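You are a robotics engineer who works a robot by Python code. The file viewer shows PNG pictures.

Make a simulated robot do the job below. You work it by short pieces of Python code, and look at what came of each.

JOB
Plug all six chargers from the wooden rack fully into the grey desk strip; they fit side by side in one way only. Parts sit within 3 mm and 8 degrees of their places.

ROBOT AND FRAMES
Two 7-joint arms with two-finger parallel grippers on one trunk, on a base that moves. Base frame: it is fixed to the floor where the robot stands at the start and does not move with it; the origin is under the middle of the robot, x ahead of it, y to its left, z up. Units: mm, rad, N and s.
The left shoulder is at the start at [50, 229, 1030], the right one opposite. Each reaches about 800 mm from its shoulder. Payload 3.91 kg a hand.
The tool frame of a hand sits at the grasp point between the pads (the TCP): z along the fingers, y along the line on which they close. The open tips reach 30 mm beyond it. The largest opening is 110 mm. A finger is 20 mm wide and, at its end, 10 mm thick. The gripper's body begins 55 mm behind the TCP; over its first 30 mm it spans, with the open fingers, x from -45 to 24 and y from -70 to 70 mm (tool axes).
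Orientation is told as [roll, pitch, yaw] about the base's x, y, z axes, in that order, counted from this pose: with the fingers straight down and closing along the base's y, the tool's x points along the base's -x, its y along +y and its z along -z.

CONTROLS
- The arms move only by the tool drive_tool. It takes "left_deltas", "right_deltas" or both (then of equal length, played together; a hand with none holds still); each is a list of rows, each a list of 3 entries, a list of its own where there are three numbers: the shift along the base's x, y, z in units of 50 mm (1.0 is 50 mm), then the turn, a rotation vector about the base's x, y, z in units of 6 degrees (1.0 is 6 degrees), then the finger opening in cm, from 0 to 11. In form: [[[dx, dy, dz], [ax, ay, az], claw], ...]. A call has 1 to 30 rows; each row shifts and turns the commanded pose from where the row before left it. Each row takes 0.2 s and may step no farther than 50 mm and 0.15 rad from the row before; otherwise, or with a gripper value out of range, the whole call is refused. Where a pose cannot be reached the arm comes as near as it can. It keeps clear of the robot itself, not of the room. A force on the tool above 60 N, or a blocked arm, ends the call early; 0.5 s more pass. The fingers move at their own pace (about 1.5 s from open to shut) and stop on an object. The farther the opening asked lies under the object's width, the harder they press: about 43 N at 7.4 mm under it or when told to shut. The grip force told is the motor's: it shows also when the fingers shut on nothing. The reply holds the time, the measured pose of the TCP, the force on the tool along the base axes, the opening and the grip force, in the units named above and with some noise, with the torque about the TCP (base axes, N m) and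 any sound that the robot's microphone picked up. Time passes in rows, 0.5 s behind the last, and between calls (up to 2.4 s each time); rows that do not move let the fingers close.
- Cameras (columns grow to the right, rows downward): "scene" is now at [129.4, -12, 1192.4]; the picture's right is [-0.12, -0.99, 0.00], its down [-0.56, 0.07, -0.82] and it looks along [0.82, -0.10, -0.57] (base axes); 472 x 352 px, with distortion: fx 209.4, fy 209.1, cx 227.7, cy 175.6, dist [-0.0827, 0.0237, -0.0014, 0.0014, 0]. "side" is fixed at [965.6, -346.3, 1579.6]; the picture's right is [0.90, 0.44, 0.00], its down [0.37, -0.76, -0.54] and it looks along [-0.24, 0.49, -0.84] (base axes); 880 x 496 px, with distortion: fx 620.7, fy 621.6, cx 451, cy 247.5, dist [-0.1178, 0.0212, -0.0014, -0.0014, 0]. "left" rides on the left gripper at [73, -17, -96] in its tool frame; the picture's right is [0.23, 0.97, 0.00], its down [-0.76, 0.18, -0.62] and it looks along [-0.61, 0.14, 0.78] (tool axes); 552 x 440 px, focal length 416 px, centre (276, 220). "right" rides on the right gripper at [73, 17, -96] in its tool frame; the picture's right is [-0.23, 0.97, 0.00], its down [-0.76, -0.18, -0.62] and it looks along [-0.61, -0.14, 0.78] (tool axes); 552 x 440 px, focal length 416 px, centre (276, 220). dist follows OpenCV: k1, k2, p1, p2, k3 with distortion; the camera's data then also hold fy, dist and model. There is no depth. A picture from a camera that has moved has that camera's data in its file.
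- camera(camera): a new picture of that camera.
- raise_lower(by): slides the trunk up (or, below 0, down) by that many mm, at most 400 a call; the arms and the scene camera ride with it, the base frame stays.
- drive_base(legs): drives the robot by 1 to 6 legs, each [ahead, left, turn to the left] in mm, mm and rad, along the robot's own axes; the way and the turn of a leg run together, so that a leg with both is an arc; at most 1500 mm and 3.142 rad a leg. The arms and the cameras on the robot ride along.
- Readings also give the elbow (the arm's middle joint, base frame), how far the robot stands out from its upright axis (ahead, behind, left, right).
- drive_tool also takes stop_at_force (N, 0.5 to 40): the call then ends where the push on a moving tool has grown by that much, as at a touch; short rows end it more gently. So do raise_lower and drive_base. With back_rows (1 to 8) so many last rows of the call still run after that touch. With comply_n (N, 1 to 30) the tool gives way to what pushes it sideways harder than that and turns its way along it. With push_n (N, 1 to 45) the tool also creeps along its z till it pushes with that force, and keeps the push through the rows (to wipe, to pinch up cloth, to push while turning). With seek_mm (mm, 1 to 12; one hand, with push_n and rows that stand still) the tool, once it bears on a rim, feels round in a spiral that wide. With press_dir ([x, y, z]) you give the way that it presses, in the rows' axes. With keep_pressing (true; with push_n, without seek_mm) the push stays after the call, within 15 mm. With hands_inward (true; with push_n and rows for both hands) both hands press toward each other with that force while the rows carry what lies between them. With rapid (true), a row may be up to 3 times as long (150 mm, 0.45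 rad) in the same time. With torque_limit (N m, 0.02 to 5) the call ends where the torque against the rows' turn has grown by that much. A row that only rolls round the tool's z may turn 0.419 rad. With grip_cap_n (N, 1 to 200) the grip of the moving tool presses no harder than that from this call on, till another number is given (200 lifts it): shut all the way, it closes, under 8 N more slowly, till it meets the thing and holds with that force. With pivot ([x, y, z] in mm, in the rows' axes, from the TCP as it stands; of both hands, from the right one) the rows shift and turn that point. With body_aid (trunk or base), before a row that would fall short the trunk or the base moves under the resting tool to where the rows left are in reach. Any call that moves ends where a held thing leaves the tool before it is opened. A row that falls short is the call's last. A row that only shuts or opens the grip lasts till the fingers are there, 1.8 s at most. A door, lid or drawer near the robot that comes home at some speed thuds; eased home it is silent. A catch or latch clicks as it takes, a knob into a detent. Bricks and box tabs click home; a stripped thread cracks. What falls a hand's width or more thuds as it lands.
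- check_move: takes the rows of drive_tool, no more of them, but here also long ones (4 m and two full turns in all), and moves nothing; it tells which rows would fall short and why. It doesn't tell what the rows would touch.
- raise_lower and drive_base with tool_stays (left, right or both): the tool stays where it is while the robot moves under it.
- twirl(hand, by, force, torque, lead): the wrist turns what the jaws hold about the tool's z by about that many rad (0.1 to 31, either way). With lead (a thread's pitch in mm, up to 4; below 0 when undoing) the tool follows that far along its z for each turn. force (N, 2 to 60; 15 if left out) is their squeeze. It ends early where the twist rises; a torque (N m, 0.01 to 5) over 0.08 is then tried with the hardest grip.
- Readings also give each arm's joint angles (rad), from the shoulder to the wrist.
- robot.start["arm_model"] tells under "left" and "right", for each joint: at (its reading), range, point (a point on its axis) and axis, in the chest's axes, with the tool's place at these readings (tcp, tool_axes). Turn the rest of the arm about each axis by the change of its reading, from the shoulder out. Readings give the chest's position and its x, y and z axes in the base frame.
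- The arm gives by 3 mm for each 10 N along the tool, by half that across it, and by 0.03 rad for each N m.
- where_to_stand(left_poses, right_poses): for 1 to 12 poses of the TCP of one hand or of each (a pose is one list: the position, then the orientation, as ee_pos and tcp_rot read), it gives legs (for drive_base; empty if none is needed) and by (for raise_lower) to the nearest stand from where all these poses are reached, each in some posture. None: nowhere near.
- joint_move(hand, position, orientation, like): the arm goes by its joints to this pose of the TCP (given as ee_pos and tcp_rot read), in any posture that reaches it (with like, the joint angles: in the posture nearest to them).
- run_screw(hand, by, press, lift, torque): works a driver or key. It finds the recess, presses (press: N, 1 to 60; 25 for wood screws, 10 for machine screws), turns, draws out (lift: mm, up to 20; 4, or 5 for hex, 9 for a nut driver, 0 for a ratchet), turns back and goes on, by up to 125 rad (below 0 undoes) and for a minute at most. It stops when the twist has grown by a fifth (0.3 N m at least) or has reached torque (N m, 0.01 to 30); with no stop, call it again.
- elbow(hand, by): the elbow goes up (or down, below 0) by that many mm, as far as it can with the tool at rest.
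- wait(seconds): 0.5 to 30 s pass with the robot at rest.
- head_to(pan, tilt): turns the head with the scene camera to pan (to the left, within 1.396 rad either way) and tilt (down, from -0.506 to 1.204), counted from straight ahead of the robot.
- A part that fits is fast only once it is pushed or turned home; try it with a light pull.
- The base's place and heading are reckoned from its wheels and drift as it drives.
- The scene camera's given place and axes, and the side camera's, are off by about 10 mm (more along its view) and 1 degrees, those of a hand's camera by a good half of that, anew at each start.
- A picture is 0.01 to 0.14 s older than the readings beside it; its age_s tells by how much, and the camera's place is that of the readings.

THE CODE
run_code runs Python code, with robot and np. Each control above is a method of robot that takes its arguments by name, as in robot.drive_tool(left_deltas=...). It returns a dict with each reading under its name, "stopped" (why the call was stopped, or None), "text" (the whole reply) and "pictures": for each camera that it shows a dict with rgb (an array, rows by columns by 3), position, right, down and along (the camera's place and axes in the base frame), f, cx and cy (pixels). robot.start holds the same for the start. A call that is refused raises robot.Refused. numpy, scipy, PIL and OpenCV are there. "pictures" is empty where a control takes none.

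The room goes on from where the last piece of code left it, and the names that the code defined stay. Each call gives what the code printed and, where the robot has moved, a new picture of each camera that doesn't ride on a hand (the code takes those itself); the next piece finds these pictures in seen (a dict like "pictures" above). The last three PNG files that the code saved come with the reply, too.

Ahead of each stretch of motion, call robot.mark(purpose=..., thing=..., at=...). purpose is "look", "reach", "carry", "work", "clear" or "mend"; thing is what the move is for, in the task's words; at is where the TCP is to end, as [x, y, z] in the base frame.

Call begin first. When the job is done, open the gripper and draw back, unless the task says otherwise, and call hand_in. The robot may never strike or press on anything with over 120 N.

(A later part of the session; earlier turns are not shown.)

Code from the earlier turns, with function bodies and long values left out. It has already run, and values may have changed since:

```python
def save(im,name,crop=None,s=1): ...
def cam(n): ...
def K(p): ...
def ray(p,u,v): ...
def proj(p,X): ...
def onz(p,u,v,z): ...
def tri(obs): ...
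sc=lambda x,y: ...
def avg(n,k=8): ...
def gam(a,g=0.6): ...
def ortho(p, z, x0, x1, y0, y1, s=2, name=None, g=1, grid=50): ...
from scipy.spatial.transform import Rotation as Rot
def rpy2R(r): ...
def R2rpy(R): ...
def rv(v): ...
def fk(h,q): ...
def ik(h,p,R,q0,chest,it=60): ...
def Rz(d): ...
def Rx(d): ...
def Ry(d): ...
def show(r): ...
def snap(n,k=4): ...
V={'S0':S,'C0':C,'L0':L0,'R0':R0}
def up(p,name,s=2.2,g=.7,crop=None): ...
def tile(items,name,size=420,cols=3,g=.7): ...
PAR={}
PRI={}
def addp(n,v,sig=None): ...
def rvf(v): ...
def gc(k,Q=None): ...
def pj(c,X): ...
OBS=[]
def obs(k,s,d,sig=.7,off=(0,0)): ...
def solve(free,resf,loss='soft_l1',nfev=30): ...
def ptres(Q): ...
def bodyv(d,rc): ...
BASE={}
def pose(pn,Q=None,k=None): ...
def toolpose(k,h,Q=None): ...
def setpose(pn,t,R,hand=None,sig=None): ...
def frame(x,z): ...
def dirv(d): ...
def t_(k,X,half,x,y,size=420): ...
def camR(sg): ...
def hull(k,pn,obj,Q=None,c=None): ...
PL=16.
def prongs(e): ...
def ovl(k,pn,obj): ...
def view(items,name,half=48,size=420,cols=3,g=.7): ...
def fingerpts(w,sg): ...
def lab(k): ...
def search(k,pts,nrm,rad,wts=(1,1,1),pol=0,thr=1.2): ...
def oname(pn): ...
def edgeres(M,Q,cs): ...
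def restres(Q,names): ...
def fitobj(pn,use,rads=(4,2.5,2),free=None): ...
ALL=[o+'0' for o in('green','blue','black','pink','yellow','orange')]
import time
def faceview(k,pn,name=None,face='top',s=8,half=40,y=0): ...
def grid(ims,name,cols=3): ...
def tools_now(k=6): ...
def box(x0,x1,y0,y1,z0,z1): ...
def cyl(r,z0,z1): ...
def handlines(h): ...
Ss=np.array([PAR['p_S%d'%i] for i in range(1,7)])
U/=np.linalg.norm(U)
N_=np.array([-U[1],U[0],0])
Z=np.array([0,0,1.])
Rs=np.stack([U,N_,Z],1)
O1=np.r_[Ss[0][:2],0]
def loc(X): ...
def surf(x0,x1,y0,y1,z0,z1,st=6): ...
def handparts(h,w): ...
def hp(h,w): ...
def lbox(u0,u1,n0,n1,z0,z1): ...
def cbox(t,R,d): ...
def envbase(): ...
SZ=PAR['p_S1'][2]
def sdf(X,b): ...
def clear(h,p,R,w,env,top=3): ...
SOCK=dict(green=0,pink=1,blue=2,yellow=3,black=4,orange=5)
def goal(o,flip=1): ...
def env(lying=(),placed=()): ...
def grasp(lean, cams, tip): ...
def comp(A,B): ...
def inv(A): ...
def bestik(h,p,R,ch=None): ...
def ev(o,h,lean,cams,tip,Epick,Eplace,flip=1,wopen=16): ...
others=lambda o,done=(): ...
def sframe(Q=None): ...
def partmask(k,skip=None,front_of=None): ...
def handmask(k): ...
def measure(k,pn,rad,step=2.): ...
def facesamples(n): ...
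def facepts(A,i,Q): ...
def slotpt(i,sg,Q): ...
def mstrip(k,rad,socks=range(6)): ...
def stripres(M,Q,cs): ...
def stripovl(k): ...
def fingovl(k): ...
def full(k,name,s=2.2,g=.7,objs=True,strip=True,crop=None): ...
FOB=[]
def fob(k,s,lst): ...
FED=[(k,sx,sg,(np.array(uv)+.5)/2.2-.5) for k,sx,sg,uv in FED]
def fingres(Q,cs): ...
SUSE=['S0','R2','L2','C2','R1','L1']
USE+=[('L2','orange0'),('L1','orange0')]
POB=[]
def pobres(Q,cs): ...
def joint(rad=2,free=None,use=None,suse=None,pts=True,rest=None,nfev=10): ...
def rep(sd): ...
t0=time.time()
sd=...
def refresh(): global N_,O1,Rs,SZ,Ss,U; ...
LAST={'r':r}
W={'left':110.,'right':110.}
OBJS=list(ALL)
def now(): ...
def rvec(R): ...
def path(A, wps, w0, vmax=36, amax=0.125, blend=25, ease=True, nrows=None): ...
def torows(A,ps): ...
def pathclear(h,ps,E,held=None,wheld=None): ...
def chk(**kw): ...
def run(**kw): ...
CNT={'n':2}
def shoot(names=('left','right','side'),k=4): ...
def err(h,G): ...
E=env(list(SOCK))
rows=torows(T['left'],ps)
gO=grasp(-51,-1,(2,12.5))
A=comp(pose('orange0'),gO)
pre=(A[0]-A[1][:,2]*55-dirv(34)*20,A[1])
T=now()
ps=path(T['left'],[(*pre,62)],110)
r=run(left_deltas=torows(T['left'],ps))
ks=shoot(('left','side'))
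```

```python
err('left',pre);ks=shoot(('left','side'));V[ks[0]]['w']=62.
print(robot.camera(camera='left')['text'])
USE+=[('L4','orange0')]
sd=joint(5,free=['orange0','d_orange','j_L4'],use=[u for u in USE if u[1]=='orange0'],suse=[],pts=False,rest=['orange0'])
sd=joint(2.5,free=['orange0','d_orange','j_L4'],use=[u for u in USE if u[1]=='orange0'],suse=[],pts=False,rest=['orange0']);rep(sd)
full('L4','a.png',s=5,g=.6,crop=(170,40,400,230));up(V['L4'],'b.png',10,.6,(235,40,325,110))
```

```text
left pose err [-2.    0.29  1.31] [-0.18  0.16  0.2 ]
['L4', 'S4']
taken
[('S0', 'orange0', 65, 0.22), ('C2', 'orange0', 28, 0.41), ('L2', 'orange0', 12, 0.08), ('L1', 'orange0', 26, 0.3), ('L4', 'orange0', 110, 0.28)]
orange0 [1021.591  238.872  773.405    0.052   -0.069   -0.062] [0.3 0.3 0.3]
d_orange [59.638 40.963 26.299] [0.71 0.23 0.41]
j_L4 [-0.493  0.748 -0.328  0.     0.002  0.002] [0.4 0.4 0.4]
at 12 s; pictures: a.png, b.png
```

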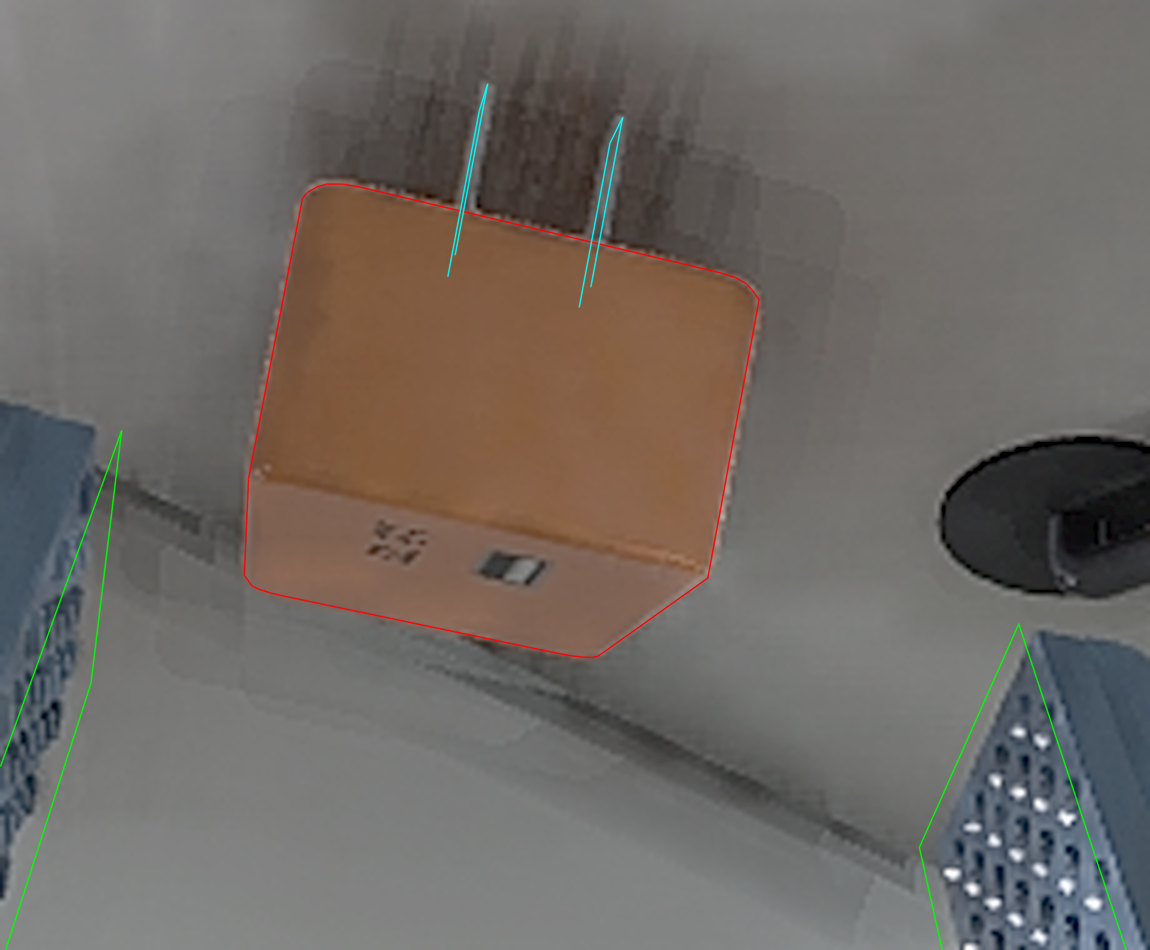

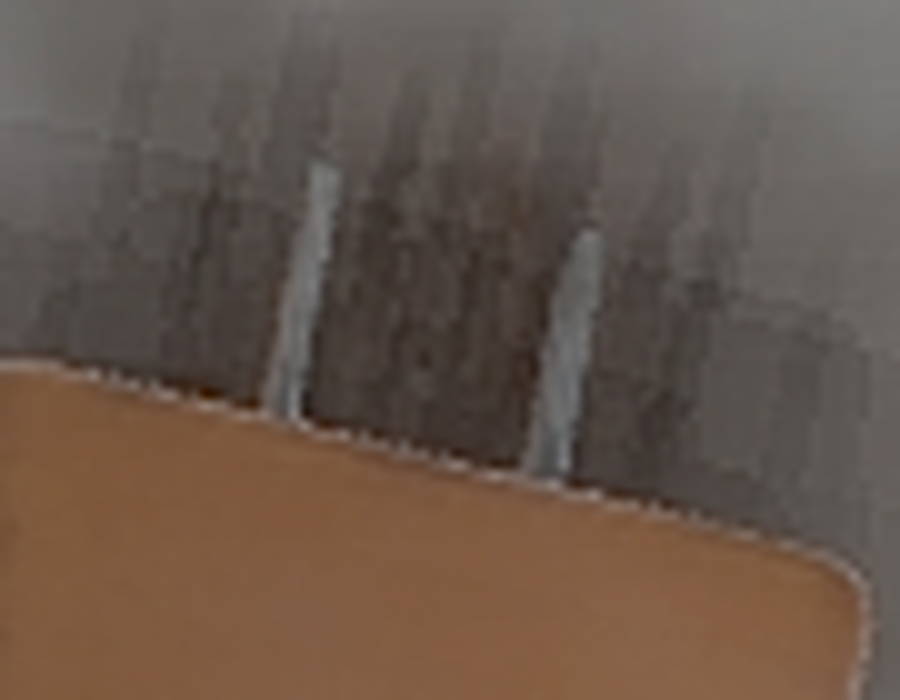

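```python
ZERO=[0,0,0]
def still(w,n=1): return [[ZERO,ZERO,w/10]]*n
A=comp(pose('orange0'),gO);T=now();ps=path(T['left'],[(A[0]-A[1][:,2]*25,A[1],58),(*A,56)],62,vmax=22)
print(len(ps),pathclear('left',ps,env(list(SOCK))))
r=run(left_deltas=torows(T['left'],ps)+still(56)+still(0),grip_cap_n=200);err('left',A)
OBJS.remove('orange0');OBJS.append('orangeH');T=now();setpose('orangeH',*comp(inv(T['left']),pose('orange0')),hand='left')
ks=shoot(('left',));full(ks[0],'a.png',g=.6);print(PAR['orangeH'])
```

```text
5 [(9.5, ('finger', 'orange'), 3), (16.4, ('body', 'sill'), 3), (16.7, ('finger', 'desk'), 4), (28.3, ('finger', 'cable'), 4), (54.1, ('finger', 'strip'), 0), (60.8, ('finger', 'sill'), 0)]
stopped None t 14.8
left [1016.2, 235.2, 809.0] [0.003, -0.528, 0.596] F [-0.7, 0.3, 0.0] T [0.03, 0.0, -0.02] w 41.0 42.7 q [1.473, 0.159, -1.58, 1.105, 0.97, -1.435, 1.459]
right [795.3, -43.6, 1029.9] [0.0, 0.0, 0.14] F [0.4, -0.4, 0.1] T [0.0, 0.0, 0.0] w 109.9 0.1 q [1.782, 0.744, -1.168, 1.909, -1.211, 2.019, -1.861]
base [397.8, 80.7, 0.137] chest [397.1, 78.1, 1024.3]
left pose err [ 1.25  1.12 -1.32] [ 0.26 -0.21 -0.18]
['L5']
[11.952 -0.254 34.269  0.     0.     0.   ]
at 15 s; pictures: scene, side, a.png
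```

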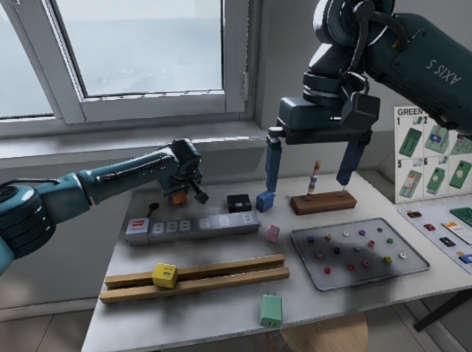

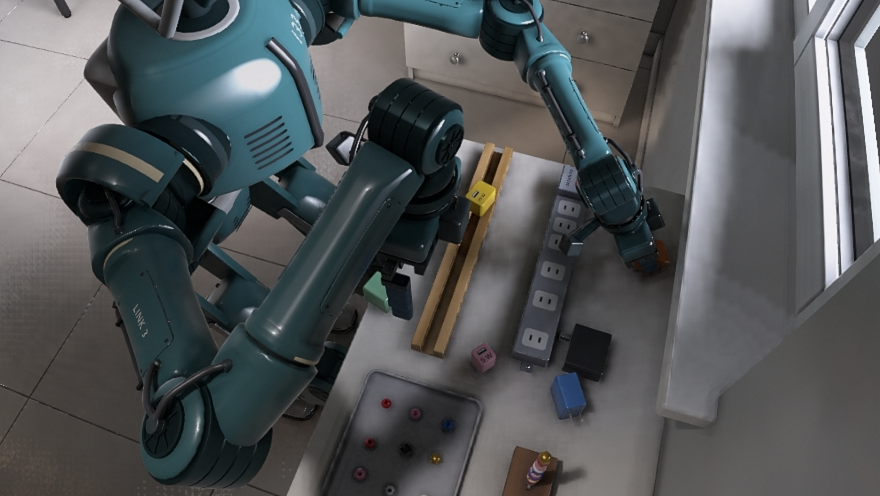

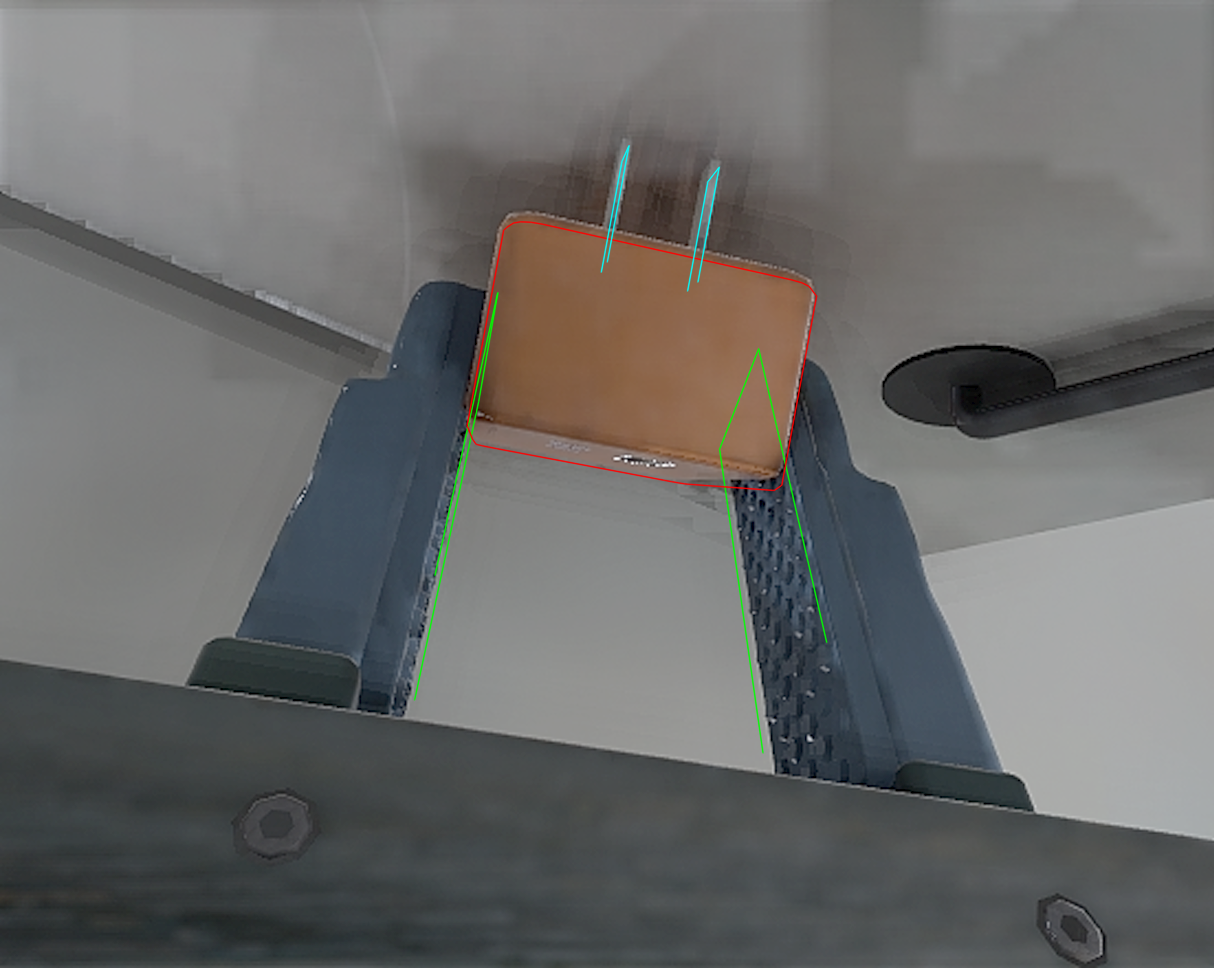

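```python
_rr=restres
def restres(Q,names):
    out=list(_rr(Q,[n for n in names if n.endswith('0')]))
    for pn in names:
        if BASE[pn].get('hand'):
            t,R=pose(pn,Q);d=Q['d_'+oname(pn)];ax=BASE[pn].get('ax',1)
            out+=[R[0,ax]/.01,R[2,ax]/.01,(t+R[:,2]*d[2]/2)[1]/.7]
    return np.array(out)
def fitheld(pn,ks,rads=(6,3,2),extra=()):
    for rad in rads: sd=joint(rad,free=[pn]+list(extra),use=[(k,pn) for k in ks],suse=[],pts=False,rest=[pn])
    rep(sd)
V['L5']['fmask']=False
fitheld('orangeH',['L5'])
full('L5','a.png',s=5,g=.6,crop=(190,50,400,240))
CMD={h:now()[h] for h in('left','right')}
def run(**kw):
    r=robot.drive_tool(**kw);LAST['r']=r
    for h in('left','right'):
        if h+'_deltas' in kw:
            W[h]=kw[h+'_deltas'][-1][2]*10;p,R=CMD[h]
            for d,a,w in kw[h+'_deltas']: p=p+np.array(d)*50;R=rvf(np.array(a)*np.radians(6))@R
            CMD[h]=(p,R)
    if r['stopped'] or any(k in kw for k in('push_n','comply_n')):
        T=now()
        for h in('left','right'):
            if h+'_deltas' in kw: CMD[h]=T[h]
    show(r);return r
def hover(o,pn,gap,flip=1):
    t,R=goal(o,flip);return comp((t+Z*(PL+gap),R),inv(pose(pn)))
B=hover('orange','orangeH',8);A=CMD['left']
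m1=(A[0]+Z*40-dirv(34)*40,A[1],0);m2=(B[0]+Z*30-U*10,B[1],0)
ps=path(A,[m1,m2,(*B,0)],0);print(len(ps),pathclear('left',ps,env(others('orange')),'orangeH',45));c_=chk(left_deltas=torows(A,ps));print(B[0],R2rpy(B[1]))
```

```text
[('L5', 'orangeH', 158, 0.31)]
orangeH [12.536 -0.743 34.831  0.001 -0.004 -0.002] [0.2 0.2 0.3]
21 [(8.0, ('held', 'strip'), 20), (8.8, ('held', 'desk'), 0), (19.7, ('held', 'blue'), 20), (19.8, ('body', 'sill'), 0), (24.4, ('held', 'pink'), 20), (25.1, ('finger', 'desk'), 0)]
check: every row is in reach
[924.489  36.901 848.815] [ 0.007 -0.891 -1.419]
at 15 s; pictures: scene, side, a.png
```

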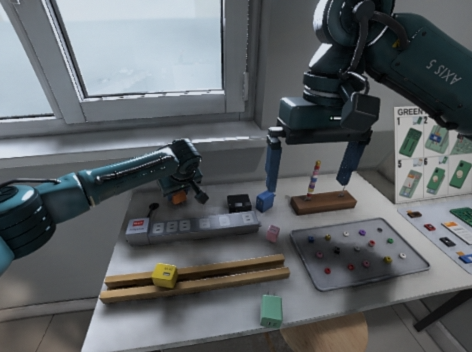

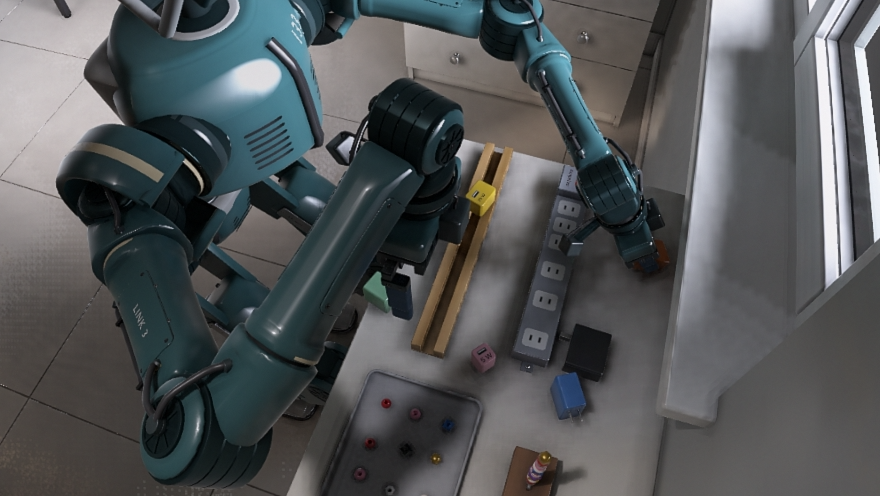

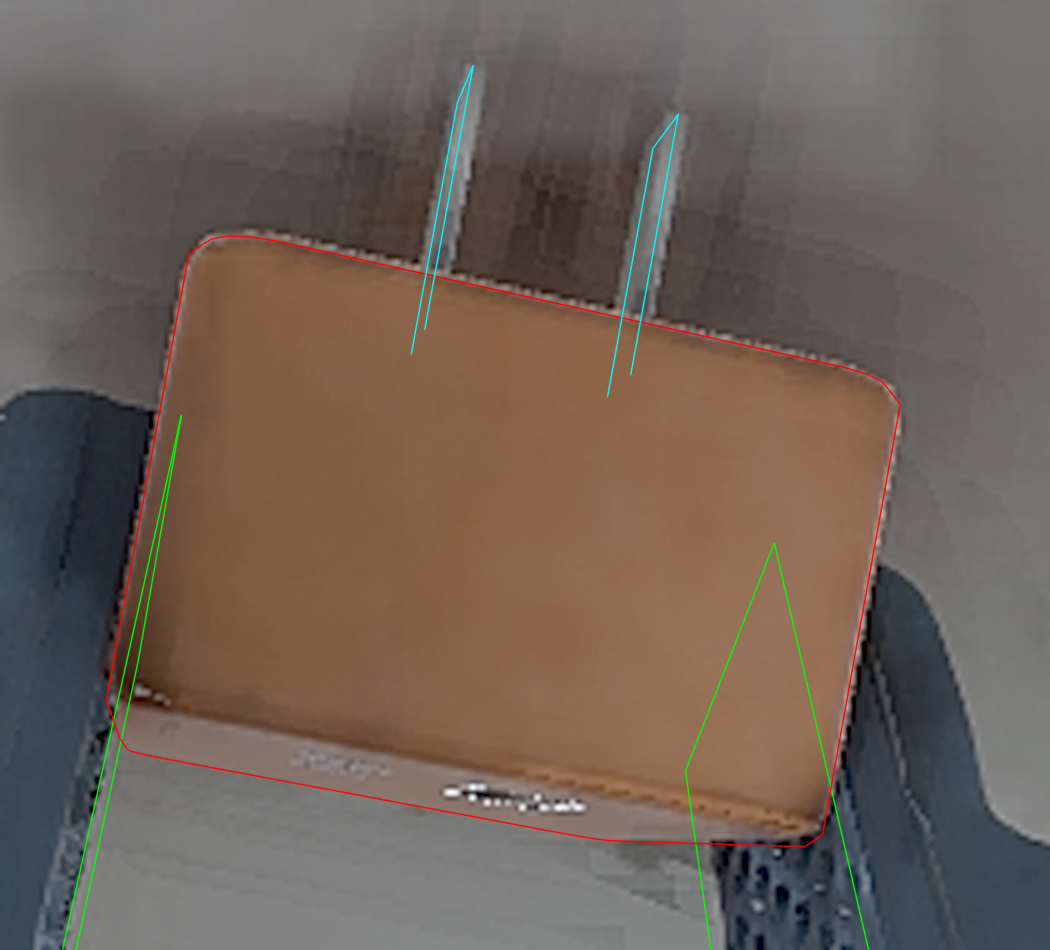

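```python
robot.mark(purpose='carry',thing='orange charger',at=hover('orange','orangeH',-PL)[0].round().tolist())
r=run(left_deltas=torows(A,ps)+still(0));err('left',B)
ks=shoot(('left','right','side'));V[ks[0]]['fmask']=False
full(ks[0],'a.png',g=.7);full(ks[1],'b.png',s=6,crop=(290,80,470,230));full(ks[2],'c.png',s=7,crop=(490,240,620,400))
```

```text
stopped None t 19.4
left [925.7, 35.1, 847.6] [0.012, -0.892, -1.421] F [-0.1, 0.1, -1.6] T [0.02, 0.03, -0.03] w 41.0 43.1 q [1.314, 0.236, -1.365, 1.319, 1.794, -0.883, -0.674]
right [795.4, -43.5, 1030.0] [0.0, 0.0, 0.14] F [0.3, 0.7, -0.1] T [0.01, 0.01, 0.01] w 109.9 0.0 q [1.794, 0.745, -1.18, 1.908, -1.206, 2.014, -1.864]
base [397.8, 80.7, 0.137] chest [397.0, 77.1, 1024.9]
left pose err [ 1.36 -1.69 -0.24] [-0.09 -0.1  -0.  ]
['L6', 'R6', 'S6']
at 19 s; pictures: scene, side, a.png, b.png, c.png
```

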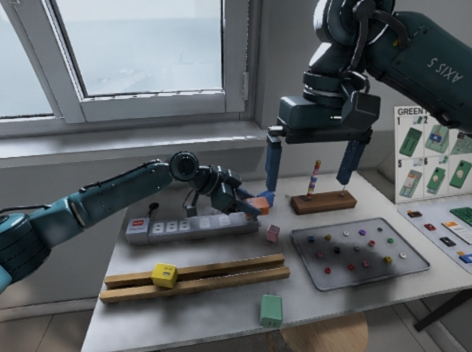

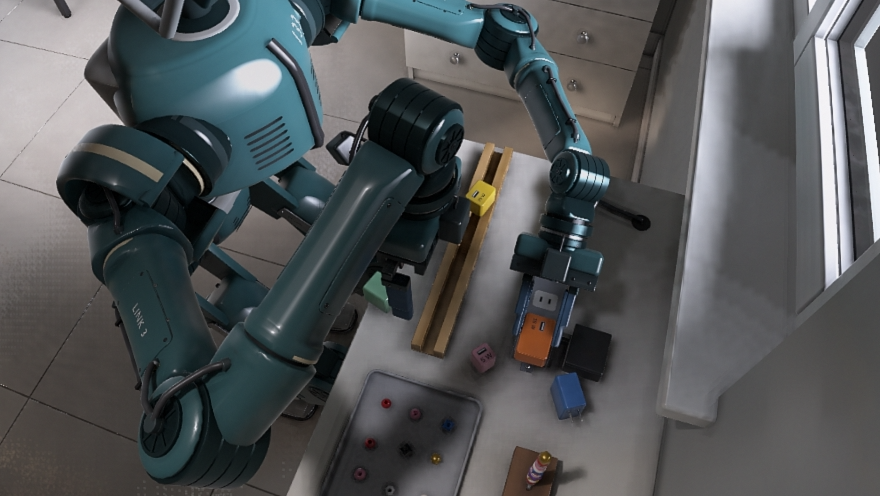

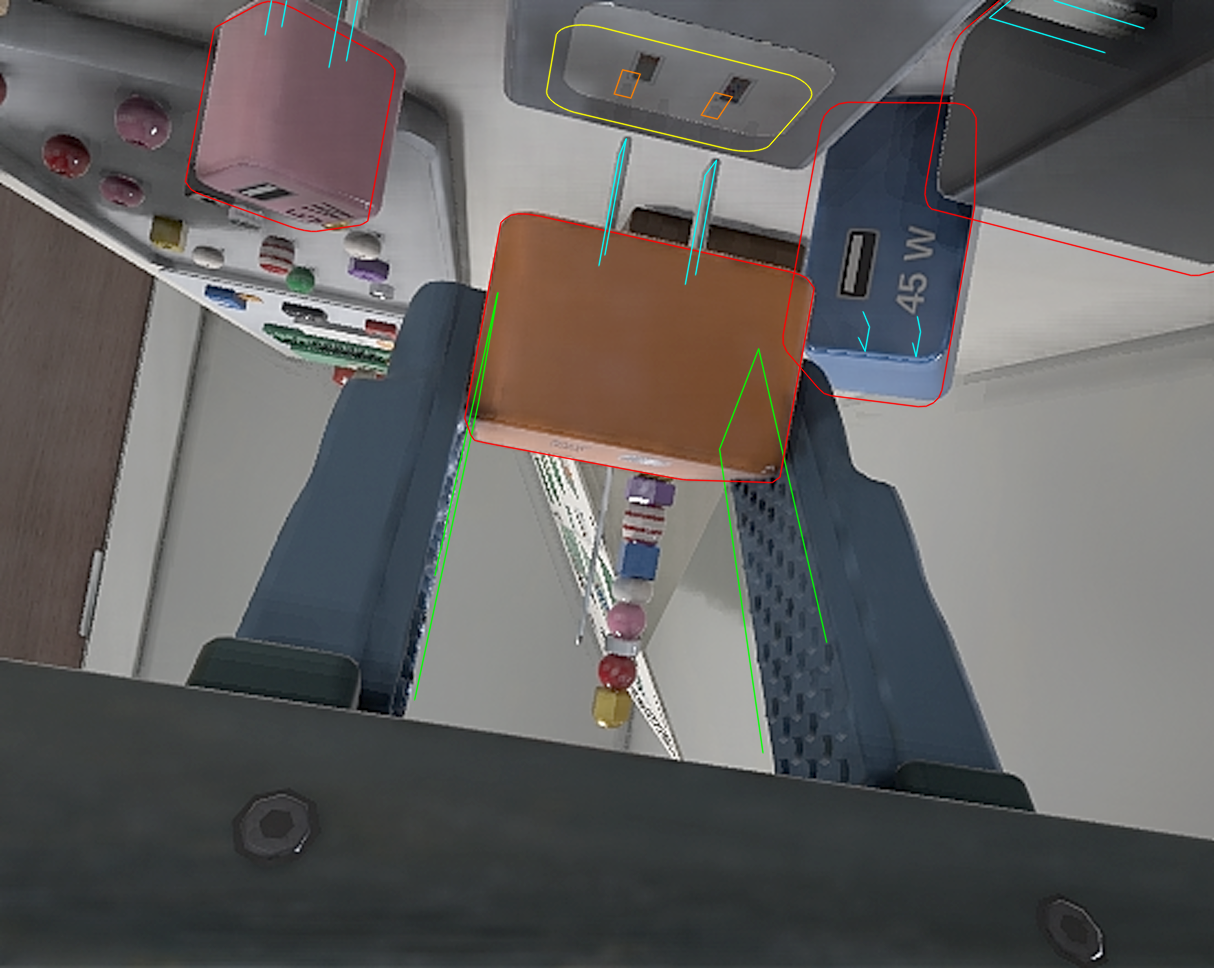

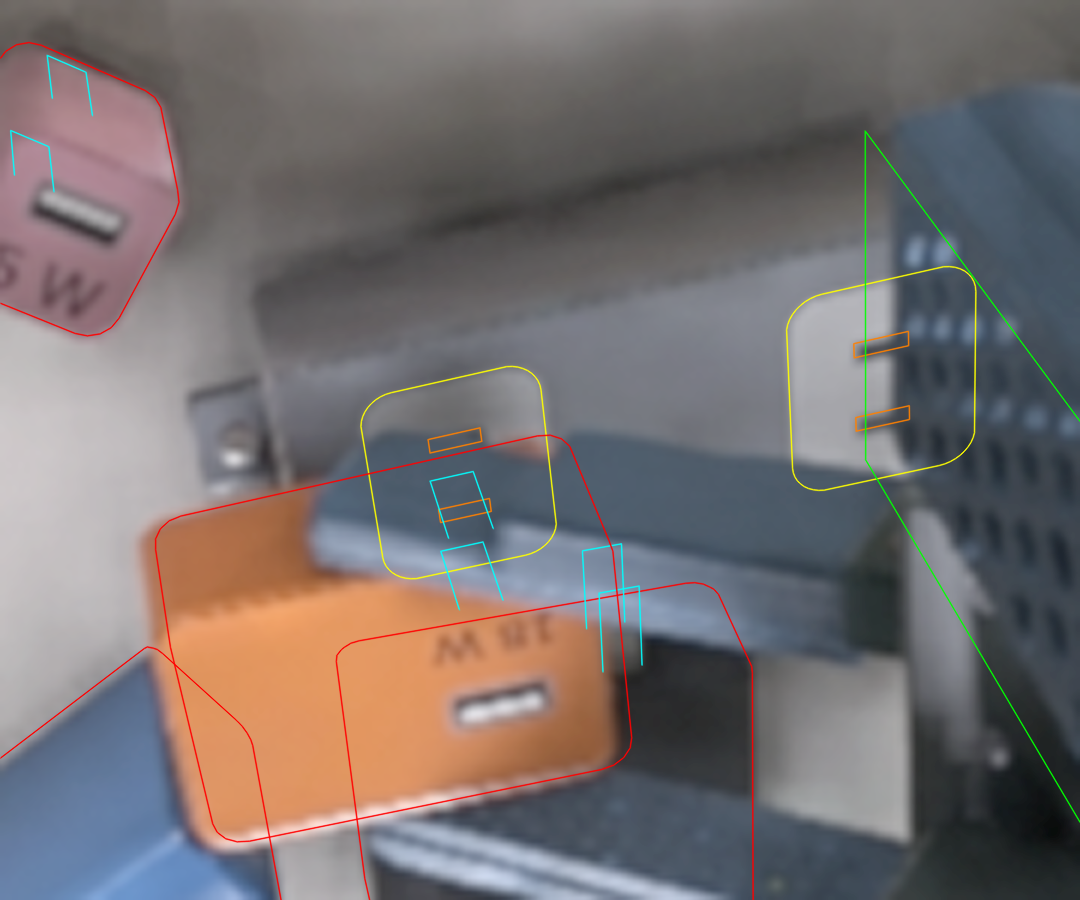

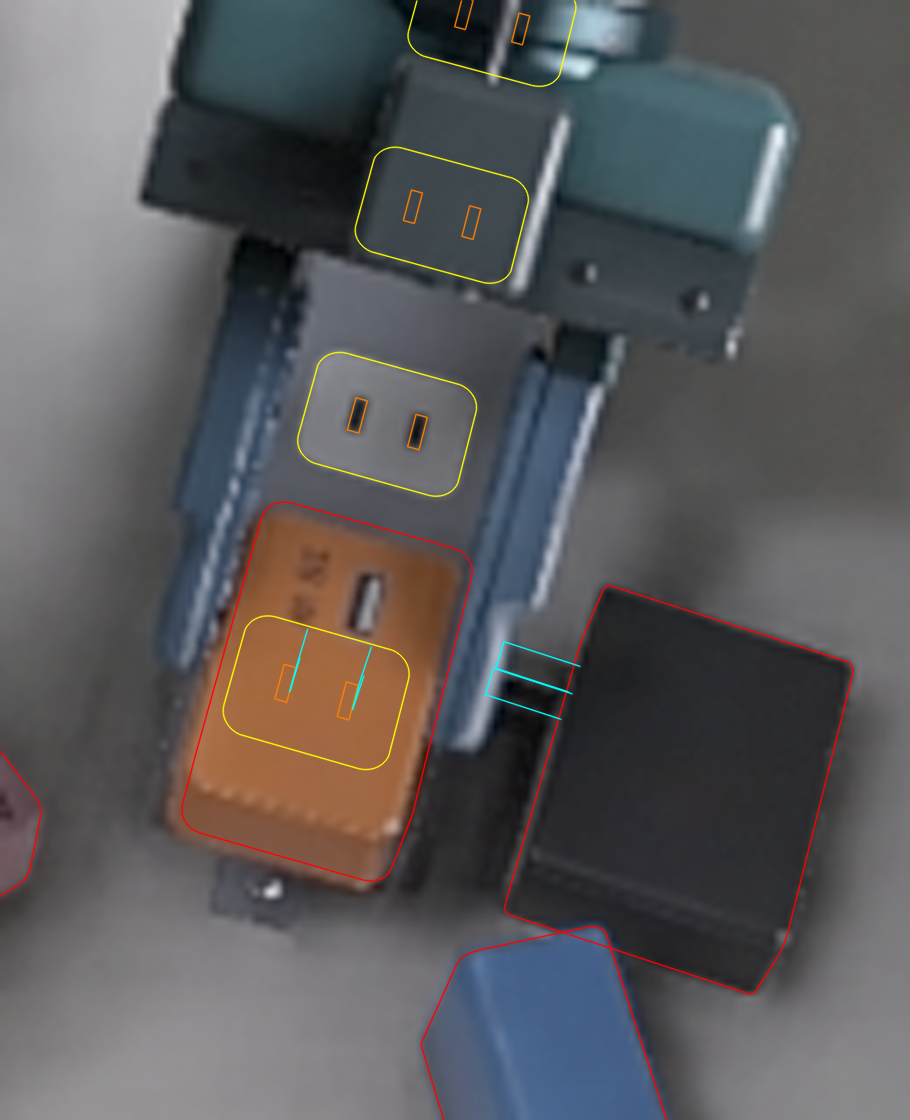

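```python
_tp=toolpose
def toolpose(k,h,Q=None):
    if V[k]['name']!=h:
        kk={'left':'L','right':'R'}[h]+k[1:]
        if kk in V and int(k[1:])>=2: return _tp(kk,h,Q)
    return _tp(k,h,Q)
def initj(k,pairs,s=2.2):
    def f(Q):
        c=gc(k,Q);return np.concatenate([pj(c,X)[0]-((np.array(uv)+.5)/s-.5) for X,uv in pairs])
    solve(['j_'+k],f);print(PAR['j_'+k])
JS=[1.2]*3+[.004]*3
for k in('L2','R2','L4','L6','R6'): PRI['j_'+k]=(np.zeros(6),np.array(JS))
initj('L6',[(slotpt(5,-1,PAR),(647,68)),(slotpt(5,1,PAR),(738,90))])
fob('L6',2.2,[])
OBS.append(('L6','pole',(np.array([611,718])+.5)/2.2-.5,3.))
USE+=[('L6','orangeH'),('R6','orangeH'),('S6','orangeH'),('L6','pink0'),('L6','blue0'),('L6','black0'),('R6','pink0')]
SUSE+=['L6','S6','R6']
V['L6']['excl']=[(np.array([[795,365],[830,365],[1000,780],[735,780],[735,480]]))/2.2]
PAR['orangeH'][:3]+=BASE['orangeH']['R'][:,0]*2
FREE=lambda:[n for n in PAR if not n.startswith('e_') and (not n.startswith('j_') or n[2:] in set([u[0] for u in USE]+SUSE))]
t0=time.time()
for rad in(5,3,2): sd=joint(rad,free=FREE(),rest=ALL+['orangeH'],nfev=6)
rep(sd);print(time.time()-t0)
full('L6','a.png',g=.7);full('R6','b.png',s=6,crop=(290,80,470,230))
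```

```text
[-1.649 -1.453  1.739 -0.003  0.    -0.003]
[('S0', 'green0', 60, 0.13), ('R1', 'green0', 51, 0.13), ('C2', 'green0', 50, 0.19), ('S0', 'yellow0', 52, 0.21), ('L1', 'yellow0', 75, 0.21), ('C2', 'yellow0', 40, 0.22), ('S0', 'pink0', 42, 0.13), ('R2', 'pink0', 47, 0.18), ('S0', 'blue0', 67, 0.13), ('R2', 'blue0', 62, 0.24), ('C2', 'blue0', 26, 0.19), ('S0', 'black0', 78, 0.18), ('R2', 'black0', 73, 0.22), ('S0', 'orange0', 65, 0.11), ('C2', 'orange0', 28, 0.4), ('L2', 'orange0', 11, 0.06), ('L1', 'orange0', 26, 0.19), ('L4', 'orange0', 110, 0.12), ('L6', 'orangeH', 137, 0.18), ('R6', 'orangeH', 40, 0.56), ('S6', 'orangeH', 47, 0.21), ('L6', 'pink0', 95, 0.14), ('L6', 'blue0', 77, 0.11), ('L6', 'black0', 72, 0.24), ('R6', 'pink0', 47, 0.14), ('S0', 'strip', 6, 12, 0.07), ('R2', 'strip', 3, 2, 0.17), ('L2', 'strip', 2, 0, 0.11), ('C2', 'strip', 6, 0, 0.19), ('R1', 'strip', 2, 1, 0.21), ('L1', 'strip', 3, 0, 0.23), ('L6', 'strip', 1, 2, 0.18), ('S6', 'strip', 1, 2, 0.08), ('R6', 'strip', 2, 0, 0.07)]
m_side [ 8.071 -7.192  2.149 -0.01   0.005 -0.015] [2.6 2.3 1.9]
m_scene [  4.726 -13.41   -0.256  -0.004   0.006   0.011] [2.  2.  1.4]
m_left [-0.525 -3.193  0.807 -0.005 -0.003 -0.007] [0.4 0.5 0.9]
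m_right [ 1.938 -1.827  3.365 -0.007  0.001  0.008] [0.3 0.5 1. ]
st0 [-2.125  0.287  0.005] [1.76 2.22 0.  ]
st1 [-1.655  0.46   0.003] [0.91 1.44 0.  ]
rc [4.862 1.136] [0.3  0.18]
d_green [40.747 35.127 40.702] [1.01 0.44 0.53]
d_blue [52.388 29.754 45.131] [0.34 0.36 0.47]
d_black [65.744 30.053 52.761] [0.43 0.34 0.36]
d_pink [25.765 26.605 29.2  ] [0.36 0.28 0.29]
d_yellow [42.558 32.974 29.632] [0.34 0.49 0.89]
d_orange [59.726 41.582 26.191] [0.39 0.22 0.39]
green0 [717.695   0.421 780.975  -0.      0.     -0.03 ] [1.  0.9 1.1]
blue0 [1011.215  -41.347  786.795    0.      -0.      -0.029] [1.1 0.8 1. ]
black0 [972.554  49.483 775.407   0.001   0.     -0.009] [0.9 0.8 1. ]
pink0 [873.583 -26.281 776.696  -0.001   0.001  -0.027] [0.9 0.7 1. ]
yellow0 [756.885 211.097 783.455  -0.     -0.     -0.006] [0.9 0.8 1.1]
orange0 [1023.31   239.469  770.814    0.056   -0.076   -0.064] [1.  0.9 1. ]
dz [760.566] [1.04]
strip [888.844 262.615 790.641  -1.41 ] [0.86 0.75 0.96 0.  ]
su [ 34.885  67.907 118.784 170.759 233.492] [0.19 0.25 0.34 0.39 0.48]
sf [26.922 33.857  5.279  7.8    2.4  ] [0.14 0.14 0.28 1.   0.5 ]
fing [ 1.271  9.863 29.947] [0.38 0.13 0.67]
j_L2 [ 0.286  0.06  -0.06   0.     0.     0.001] [0.9 0.9 1. ]
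j_R2 [ 0.573  0.321 -0.883  0.001 -0.001 -0.003] [0.9 0.9 0.7]
j_L4 [-0.606  0.137 -0.92  -0.002  0.003  0.001] [0.9 0.9 0.9]
orangeH [11.221 -0.342 37.371 -0.001 -0.016  0.003] [0.6 0.2 0.9]
j_L6 [-0.606 -0.473  0.137  0.002 -0.    -0.   ] [0.8 1.  0.8]
j_R6 [ 0.029 -0.015 -0.149 -0.    -0.    -0.   ] [1.  0.9 0.9]
64.0791757106781
at 19 s; pictures: a.png, b.png
```

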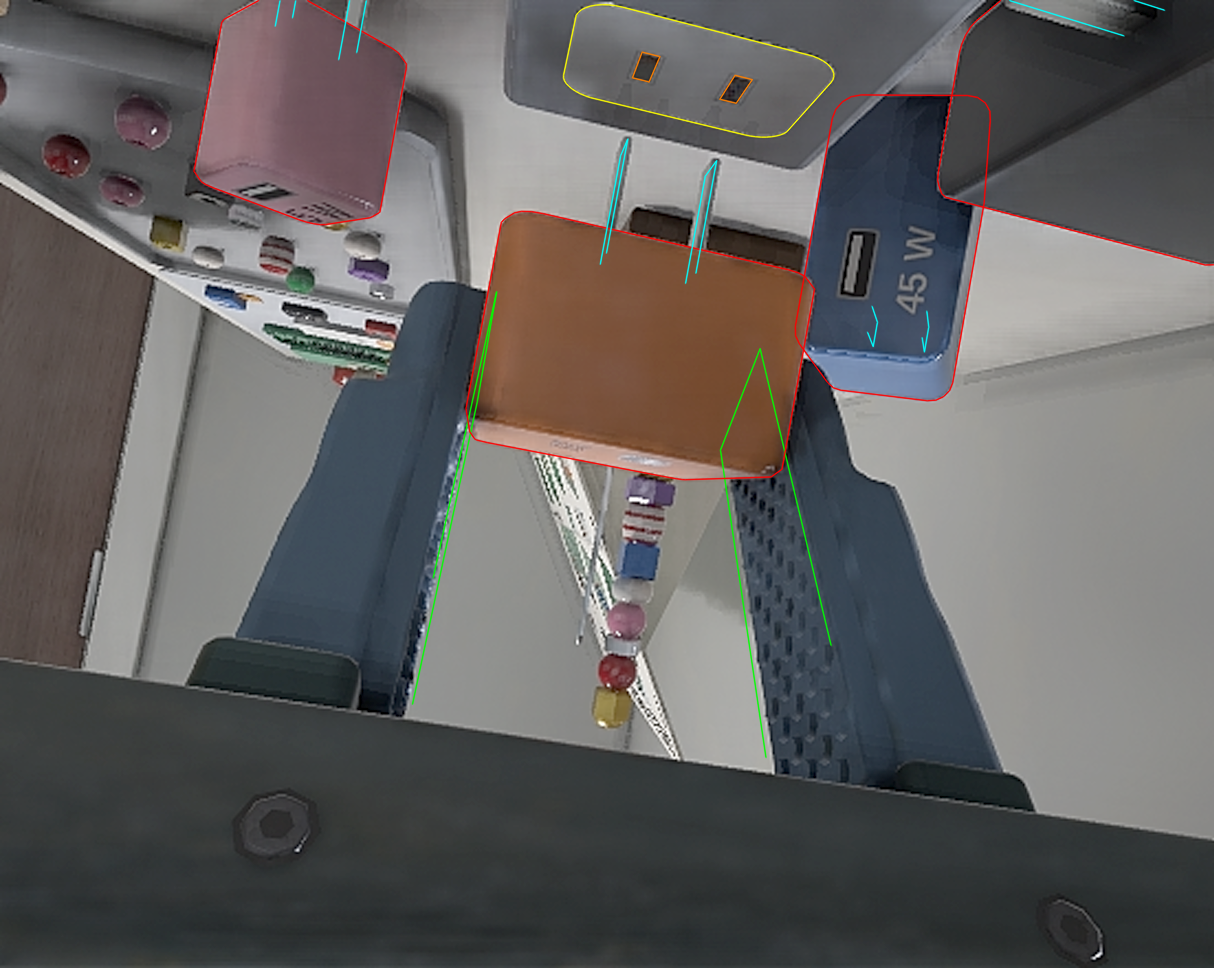

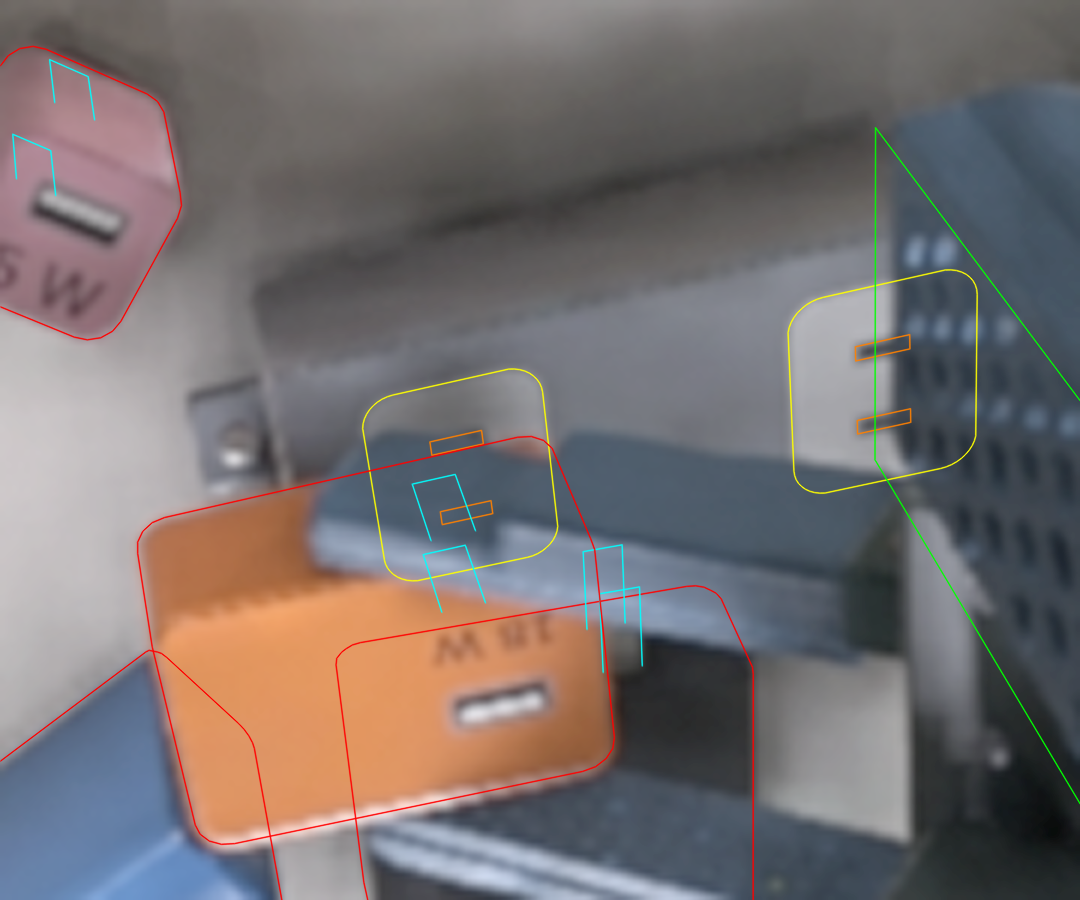

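```python
refresh()
kw=dict(s=7,half=35)
grid([faceview(k,pn,**kw) for k,pn in[('R6','orangeH'),('S6','orangeH'),('L6','blue0'),('L1','yellow0')]]+[faceview('R2','black0',face='side',y=6.35,**kw),faceview('R0','green0',**kw)],'a.png')
def rel(o,pn,k,flip=1):
    t,R=pose(pn,None,k);tip=t+R@np.array([PAR['e_'+o][0],0,-PL]);Rg=goal(o,flip)[1]
    d=(tip-Ss[SOCK[o]])@Rs;a=np.degrees(Rs.T@rvec(R@Rg.T));print('tips-socket (u,n,z)',d.round(2),'rot about u,n,z',a.round(2));return d,a
rel('orange','orangeH','L6')
print({o:(round(PAR['d_'+o][0]/2-abs(PAR['e_'+o][0]),1),round(PAR['d_'+o][0]/2+abs(PAR['e_'+o][0]),1)) for o in SOCK},np.diff(np.r_[0,PAR['su']]))
```

```text
tips-socket (u,n,z) [ 4.96 -0.52  9.43] rot about u,n,z [ 0.39 -0.67 -0.09]
{'green': (np.float64(20.4), np.float64(20.4)), 'pink': (np.float64(12.9), np.float64(12.9)), 'blue': (np.float64(18.2), np.float64(34.2)), 'yellow': (np.float64(13.3), np.float64(29.3)), 'black': (np.float64(20.2), np.float64(45.6)), 'orange': (np.float64(15.4), np.float64(44.4))} [34.885 33.021 50.877 51.975 62.733]
at 19 s; pictures: a.png
```

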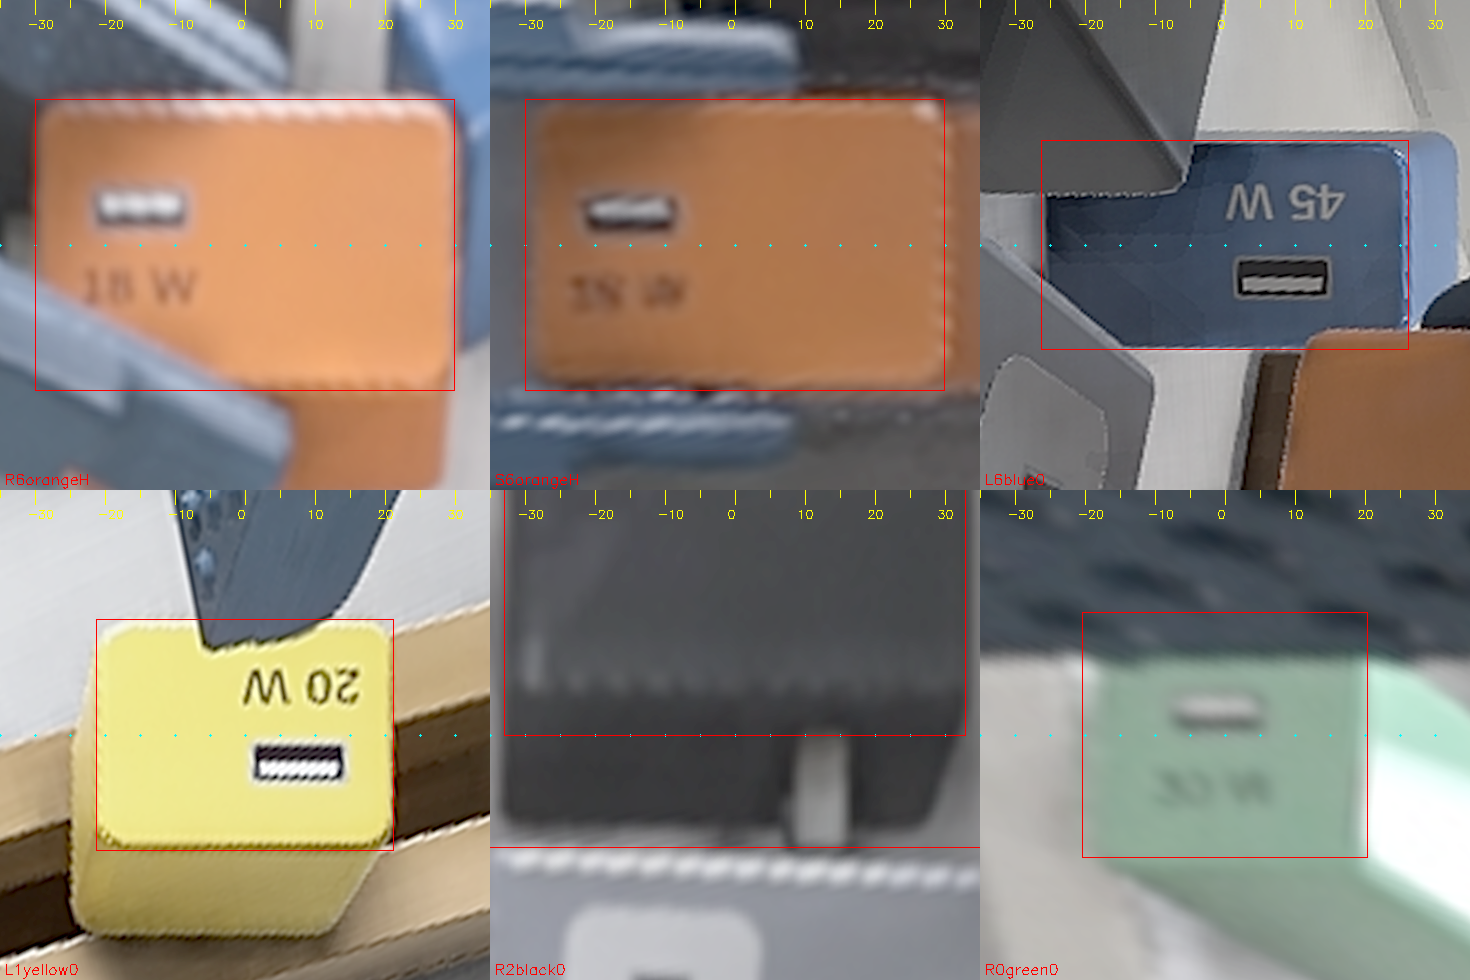

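```python
for o,e in dict(yellow=7.7,blue=8.2,black=12.3,orange=-15.0).items(): PAR['e_'+o][0]=e
def target(o,pn,k,gap,flip=1):
    # pose of the tool, in the readings' terms, that puts the prong tips gap above the socket
    h=BASE[pn]['hand'];t,R=goal(o,flip);obj=pose(pn,None,k)
    return comp(comp((t+Z*(PL+gap),R),inv(obj)),V[k]['tool'][h])
def moveto(h,G,w,fromcmd=False,**kw):
    A=CMD[h] if fromcmd else now()[h];return torows(A,path(A,[(*G,w)],w,**kw))
G=target('orange','orangeH','L6',2.5)
r=run(left_deltas=moveto('left',G,0,nrows=2,ease=False)+still(0));err('left',G);err('left',CMD['left'])
ks=shoot(('left','side'));k=ks[0];V[k]['fmask']=False;V[k]['excl']=V['L6']['excl']
def relfit(k,pn,others=(),ext=(),rads=(6,3,2),freeheld=False):
    PRI['j_'+k]=(np.zeros(6),np.array(JS))
    for rad in rads: sd=joint(rad,free=['j_'+k]+([pn] if freeheld else []),use=[(k,pn)]+[(k,x) for x in others]+[(e,pn) for e in ext],suse=[k],pts=False,rest=[pn],nfev=8)
    rep(sd)
PAR['j_'+k]=PAR['j_L6'].copy();relfit(k,'orangeH',['pink0','blue0','black0'],[ks[1]]);rel('orange','orangeH',k)
full(k,'a.png',s=6,crop=(200,10,400,180));up(V[k],'b.png',6,.7,(200,10,400,180))
```

```text
stopped None t 20.3
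left [924.9, 41.6, 841.4] [-0.001, -0.88, -1.409] F [0.3, -0.3, -1.2] T [0.02, -0.01, 0.01] w 41.0 43.3 q [1.306, 0.244, -1.367, 1.319, 1.792, -0.89, -0.679]
right [795.3, -43.6, 1029.8] [0.0, 0.0, 0.14] F [0.1, 0.3, -1.0] T [0.0, 0.0, 0.02] w 109.9 0.0 q [1.794, 0.747, -1.18, 1.908, -1.206, 2.014, -1.864]
base [397.8, 80.7, 0.137] chest [396.9, 77.1, 1024.9]
left pose err [-1.45  1.35  0.16] [-0.03  0.03  0.05]
left pose err [-0.09 -0.34 -0.08] [-0.11 -0.07  0.05]
['L7', 'S7']
[('L7', 'orangeH', 135, 0.14), ('L7', 'pink0', 104, 0.22), ('L7', 'blue0', 55, 0.13), ('L7', 'black0', 90, 0.28), ('S7', 'orangeH', 46, 0.19), ('L7', 'strip', 1, 0, 0.18)]
j_L7 [ 0.387 -0.362 -0.097  0.003 -0.001 -0.001] [0.2 0.1 0.2]
tips-socket (u,n,z) [-1.51 -0.33  2.39] rot about u,n,z [-0.01  0.   -0.  ]
at 20 s; pictures: scene, side, a.png, b.png
```

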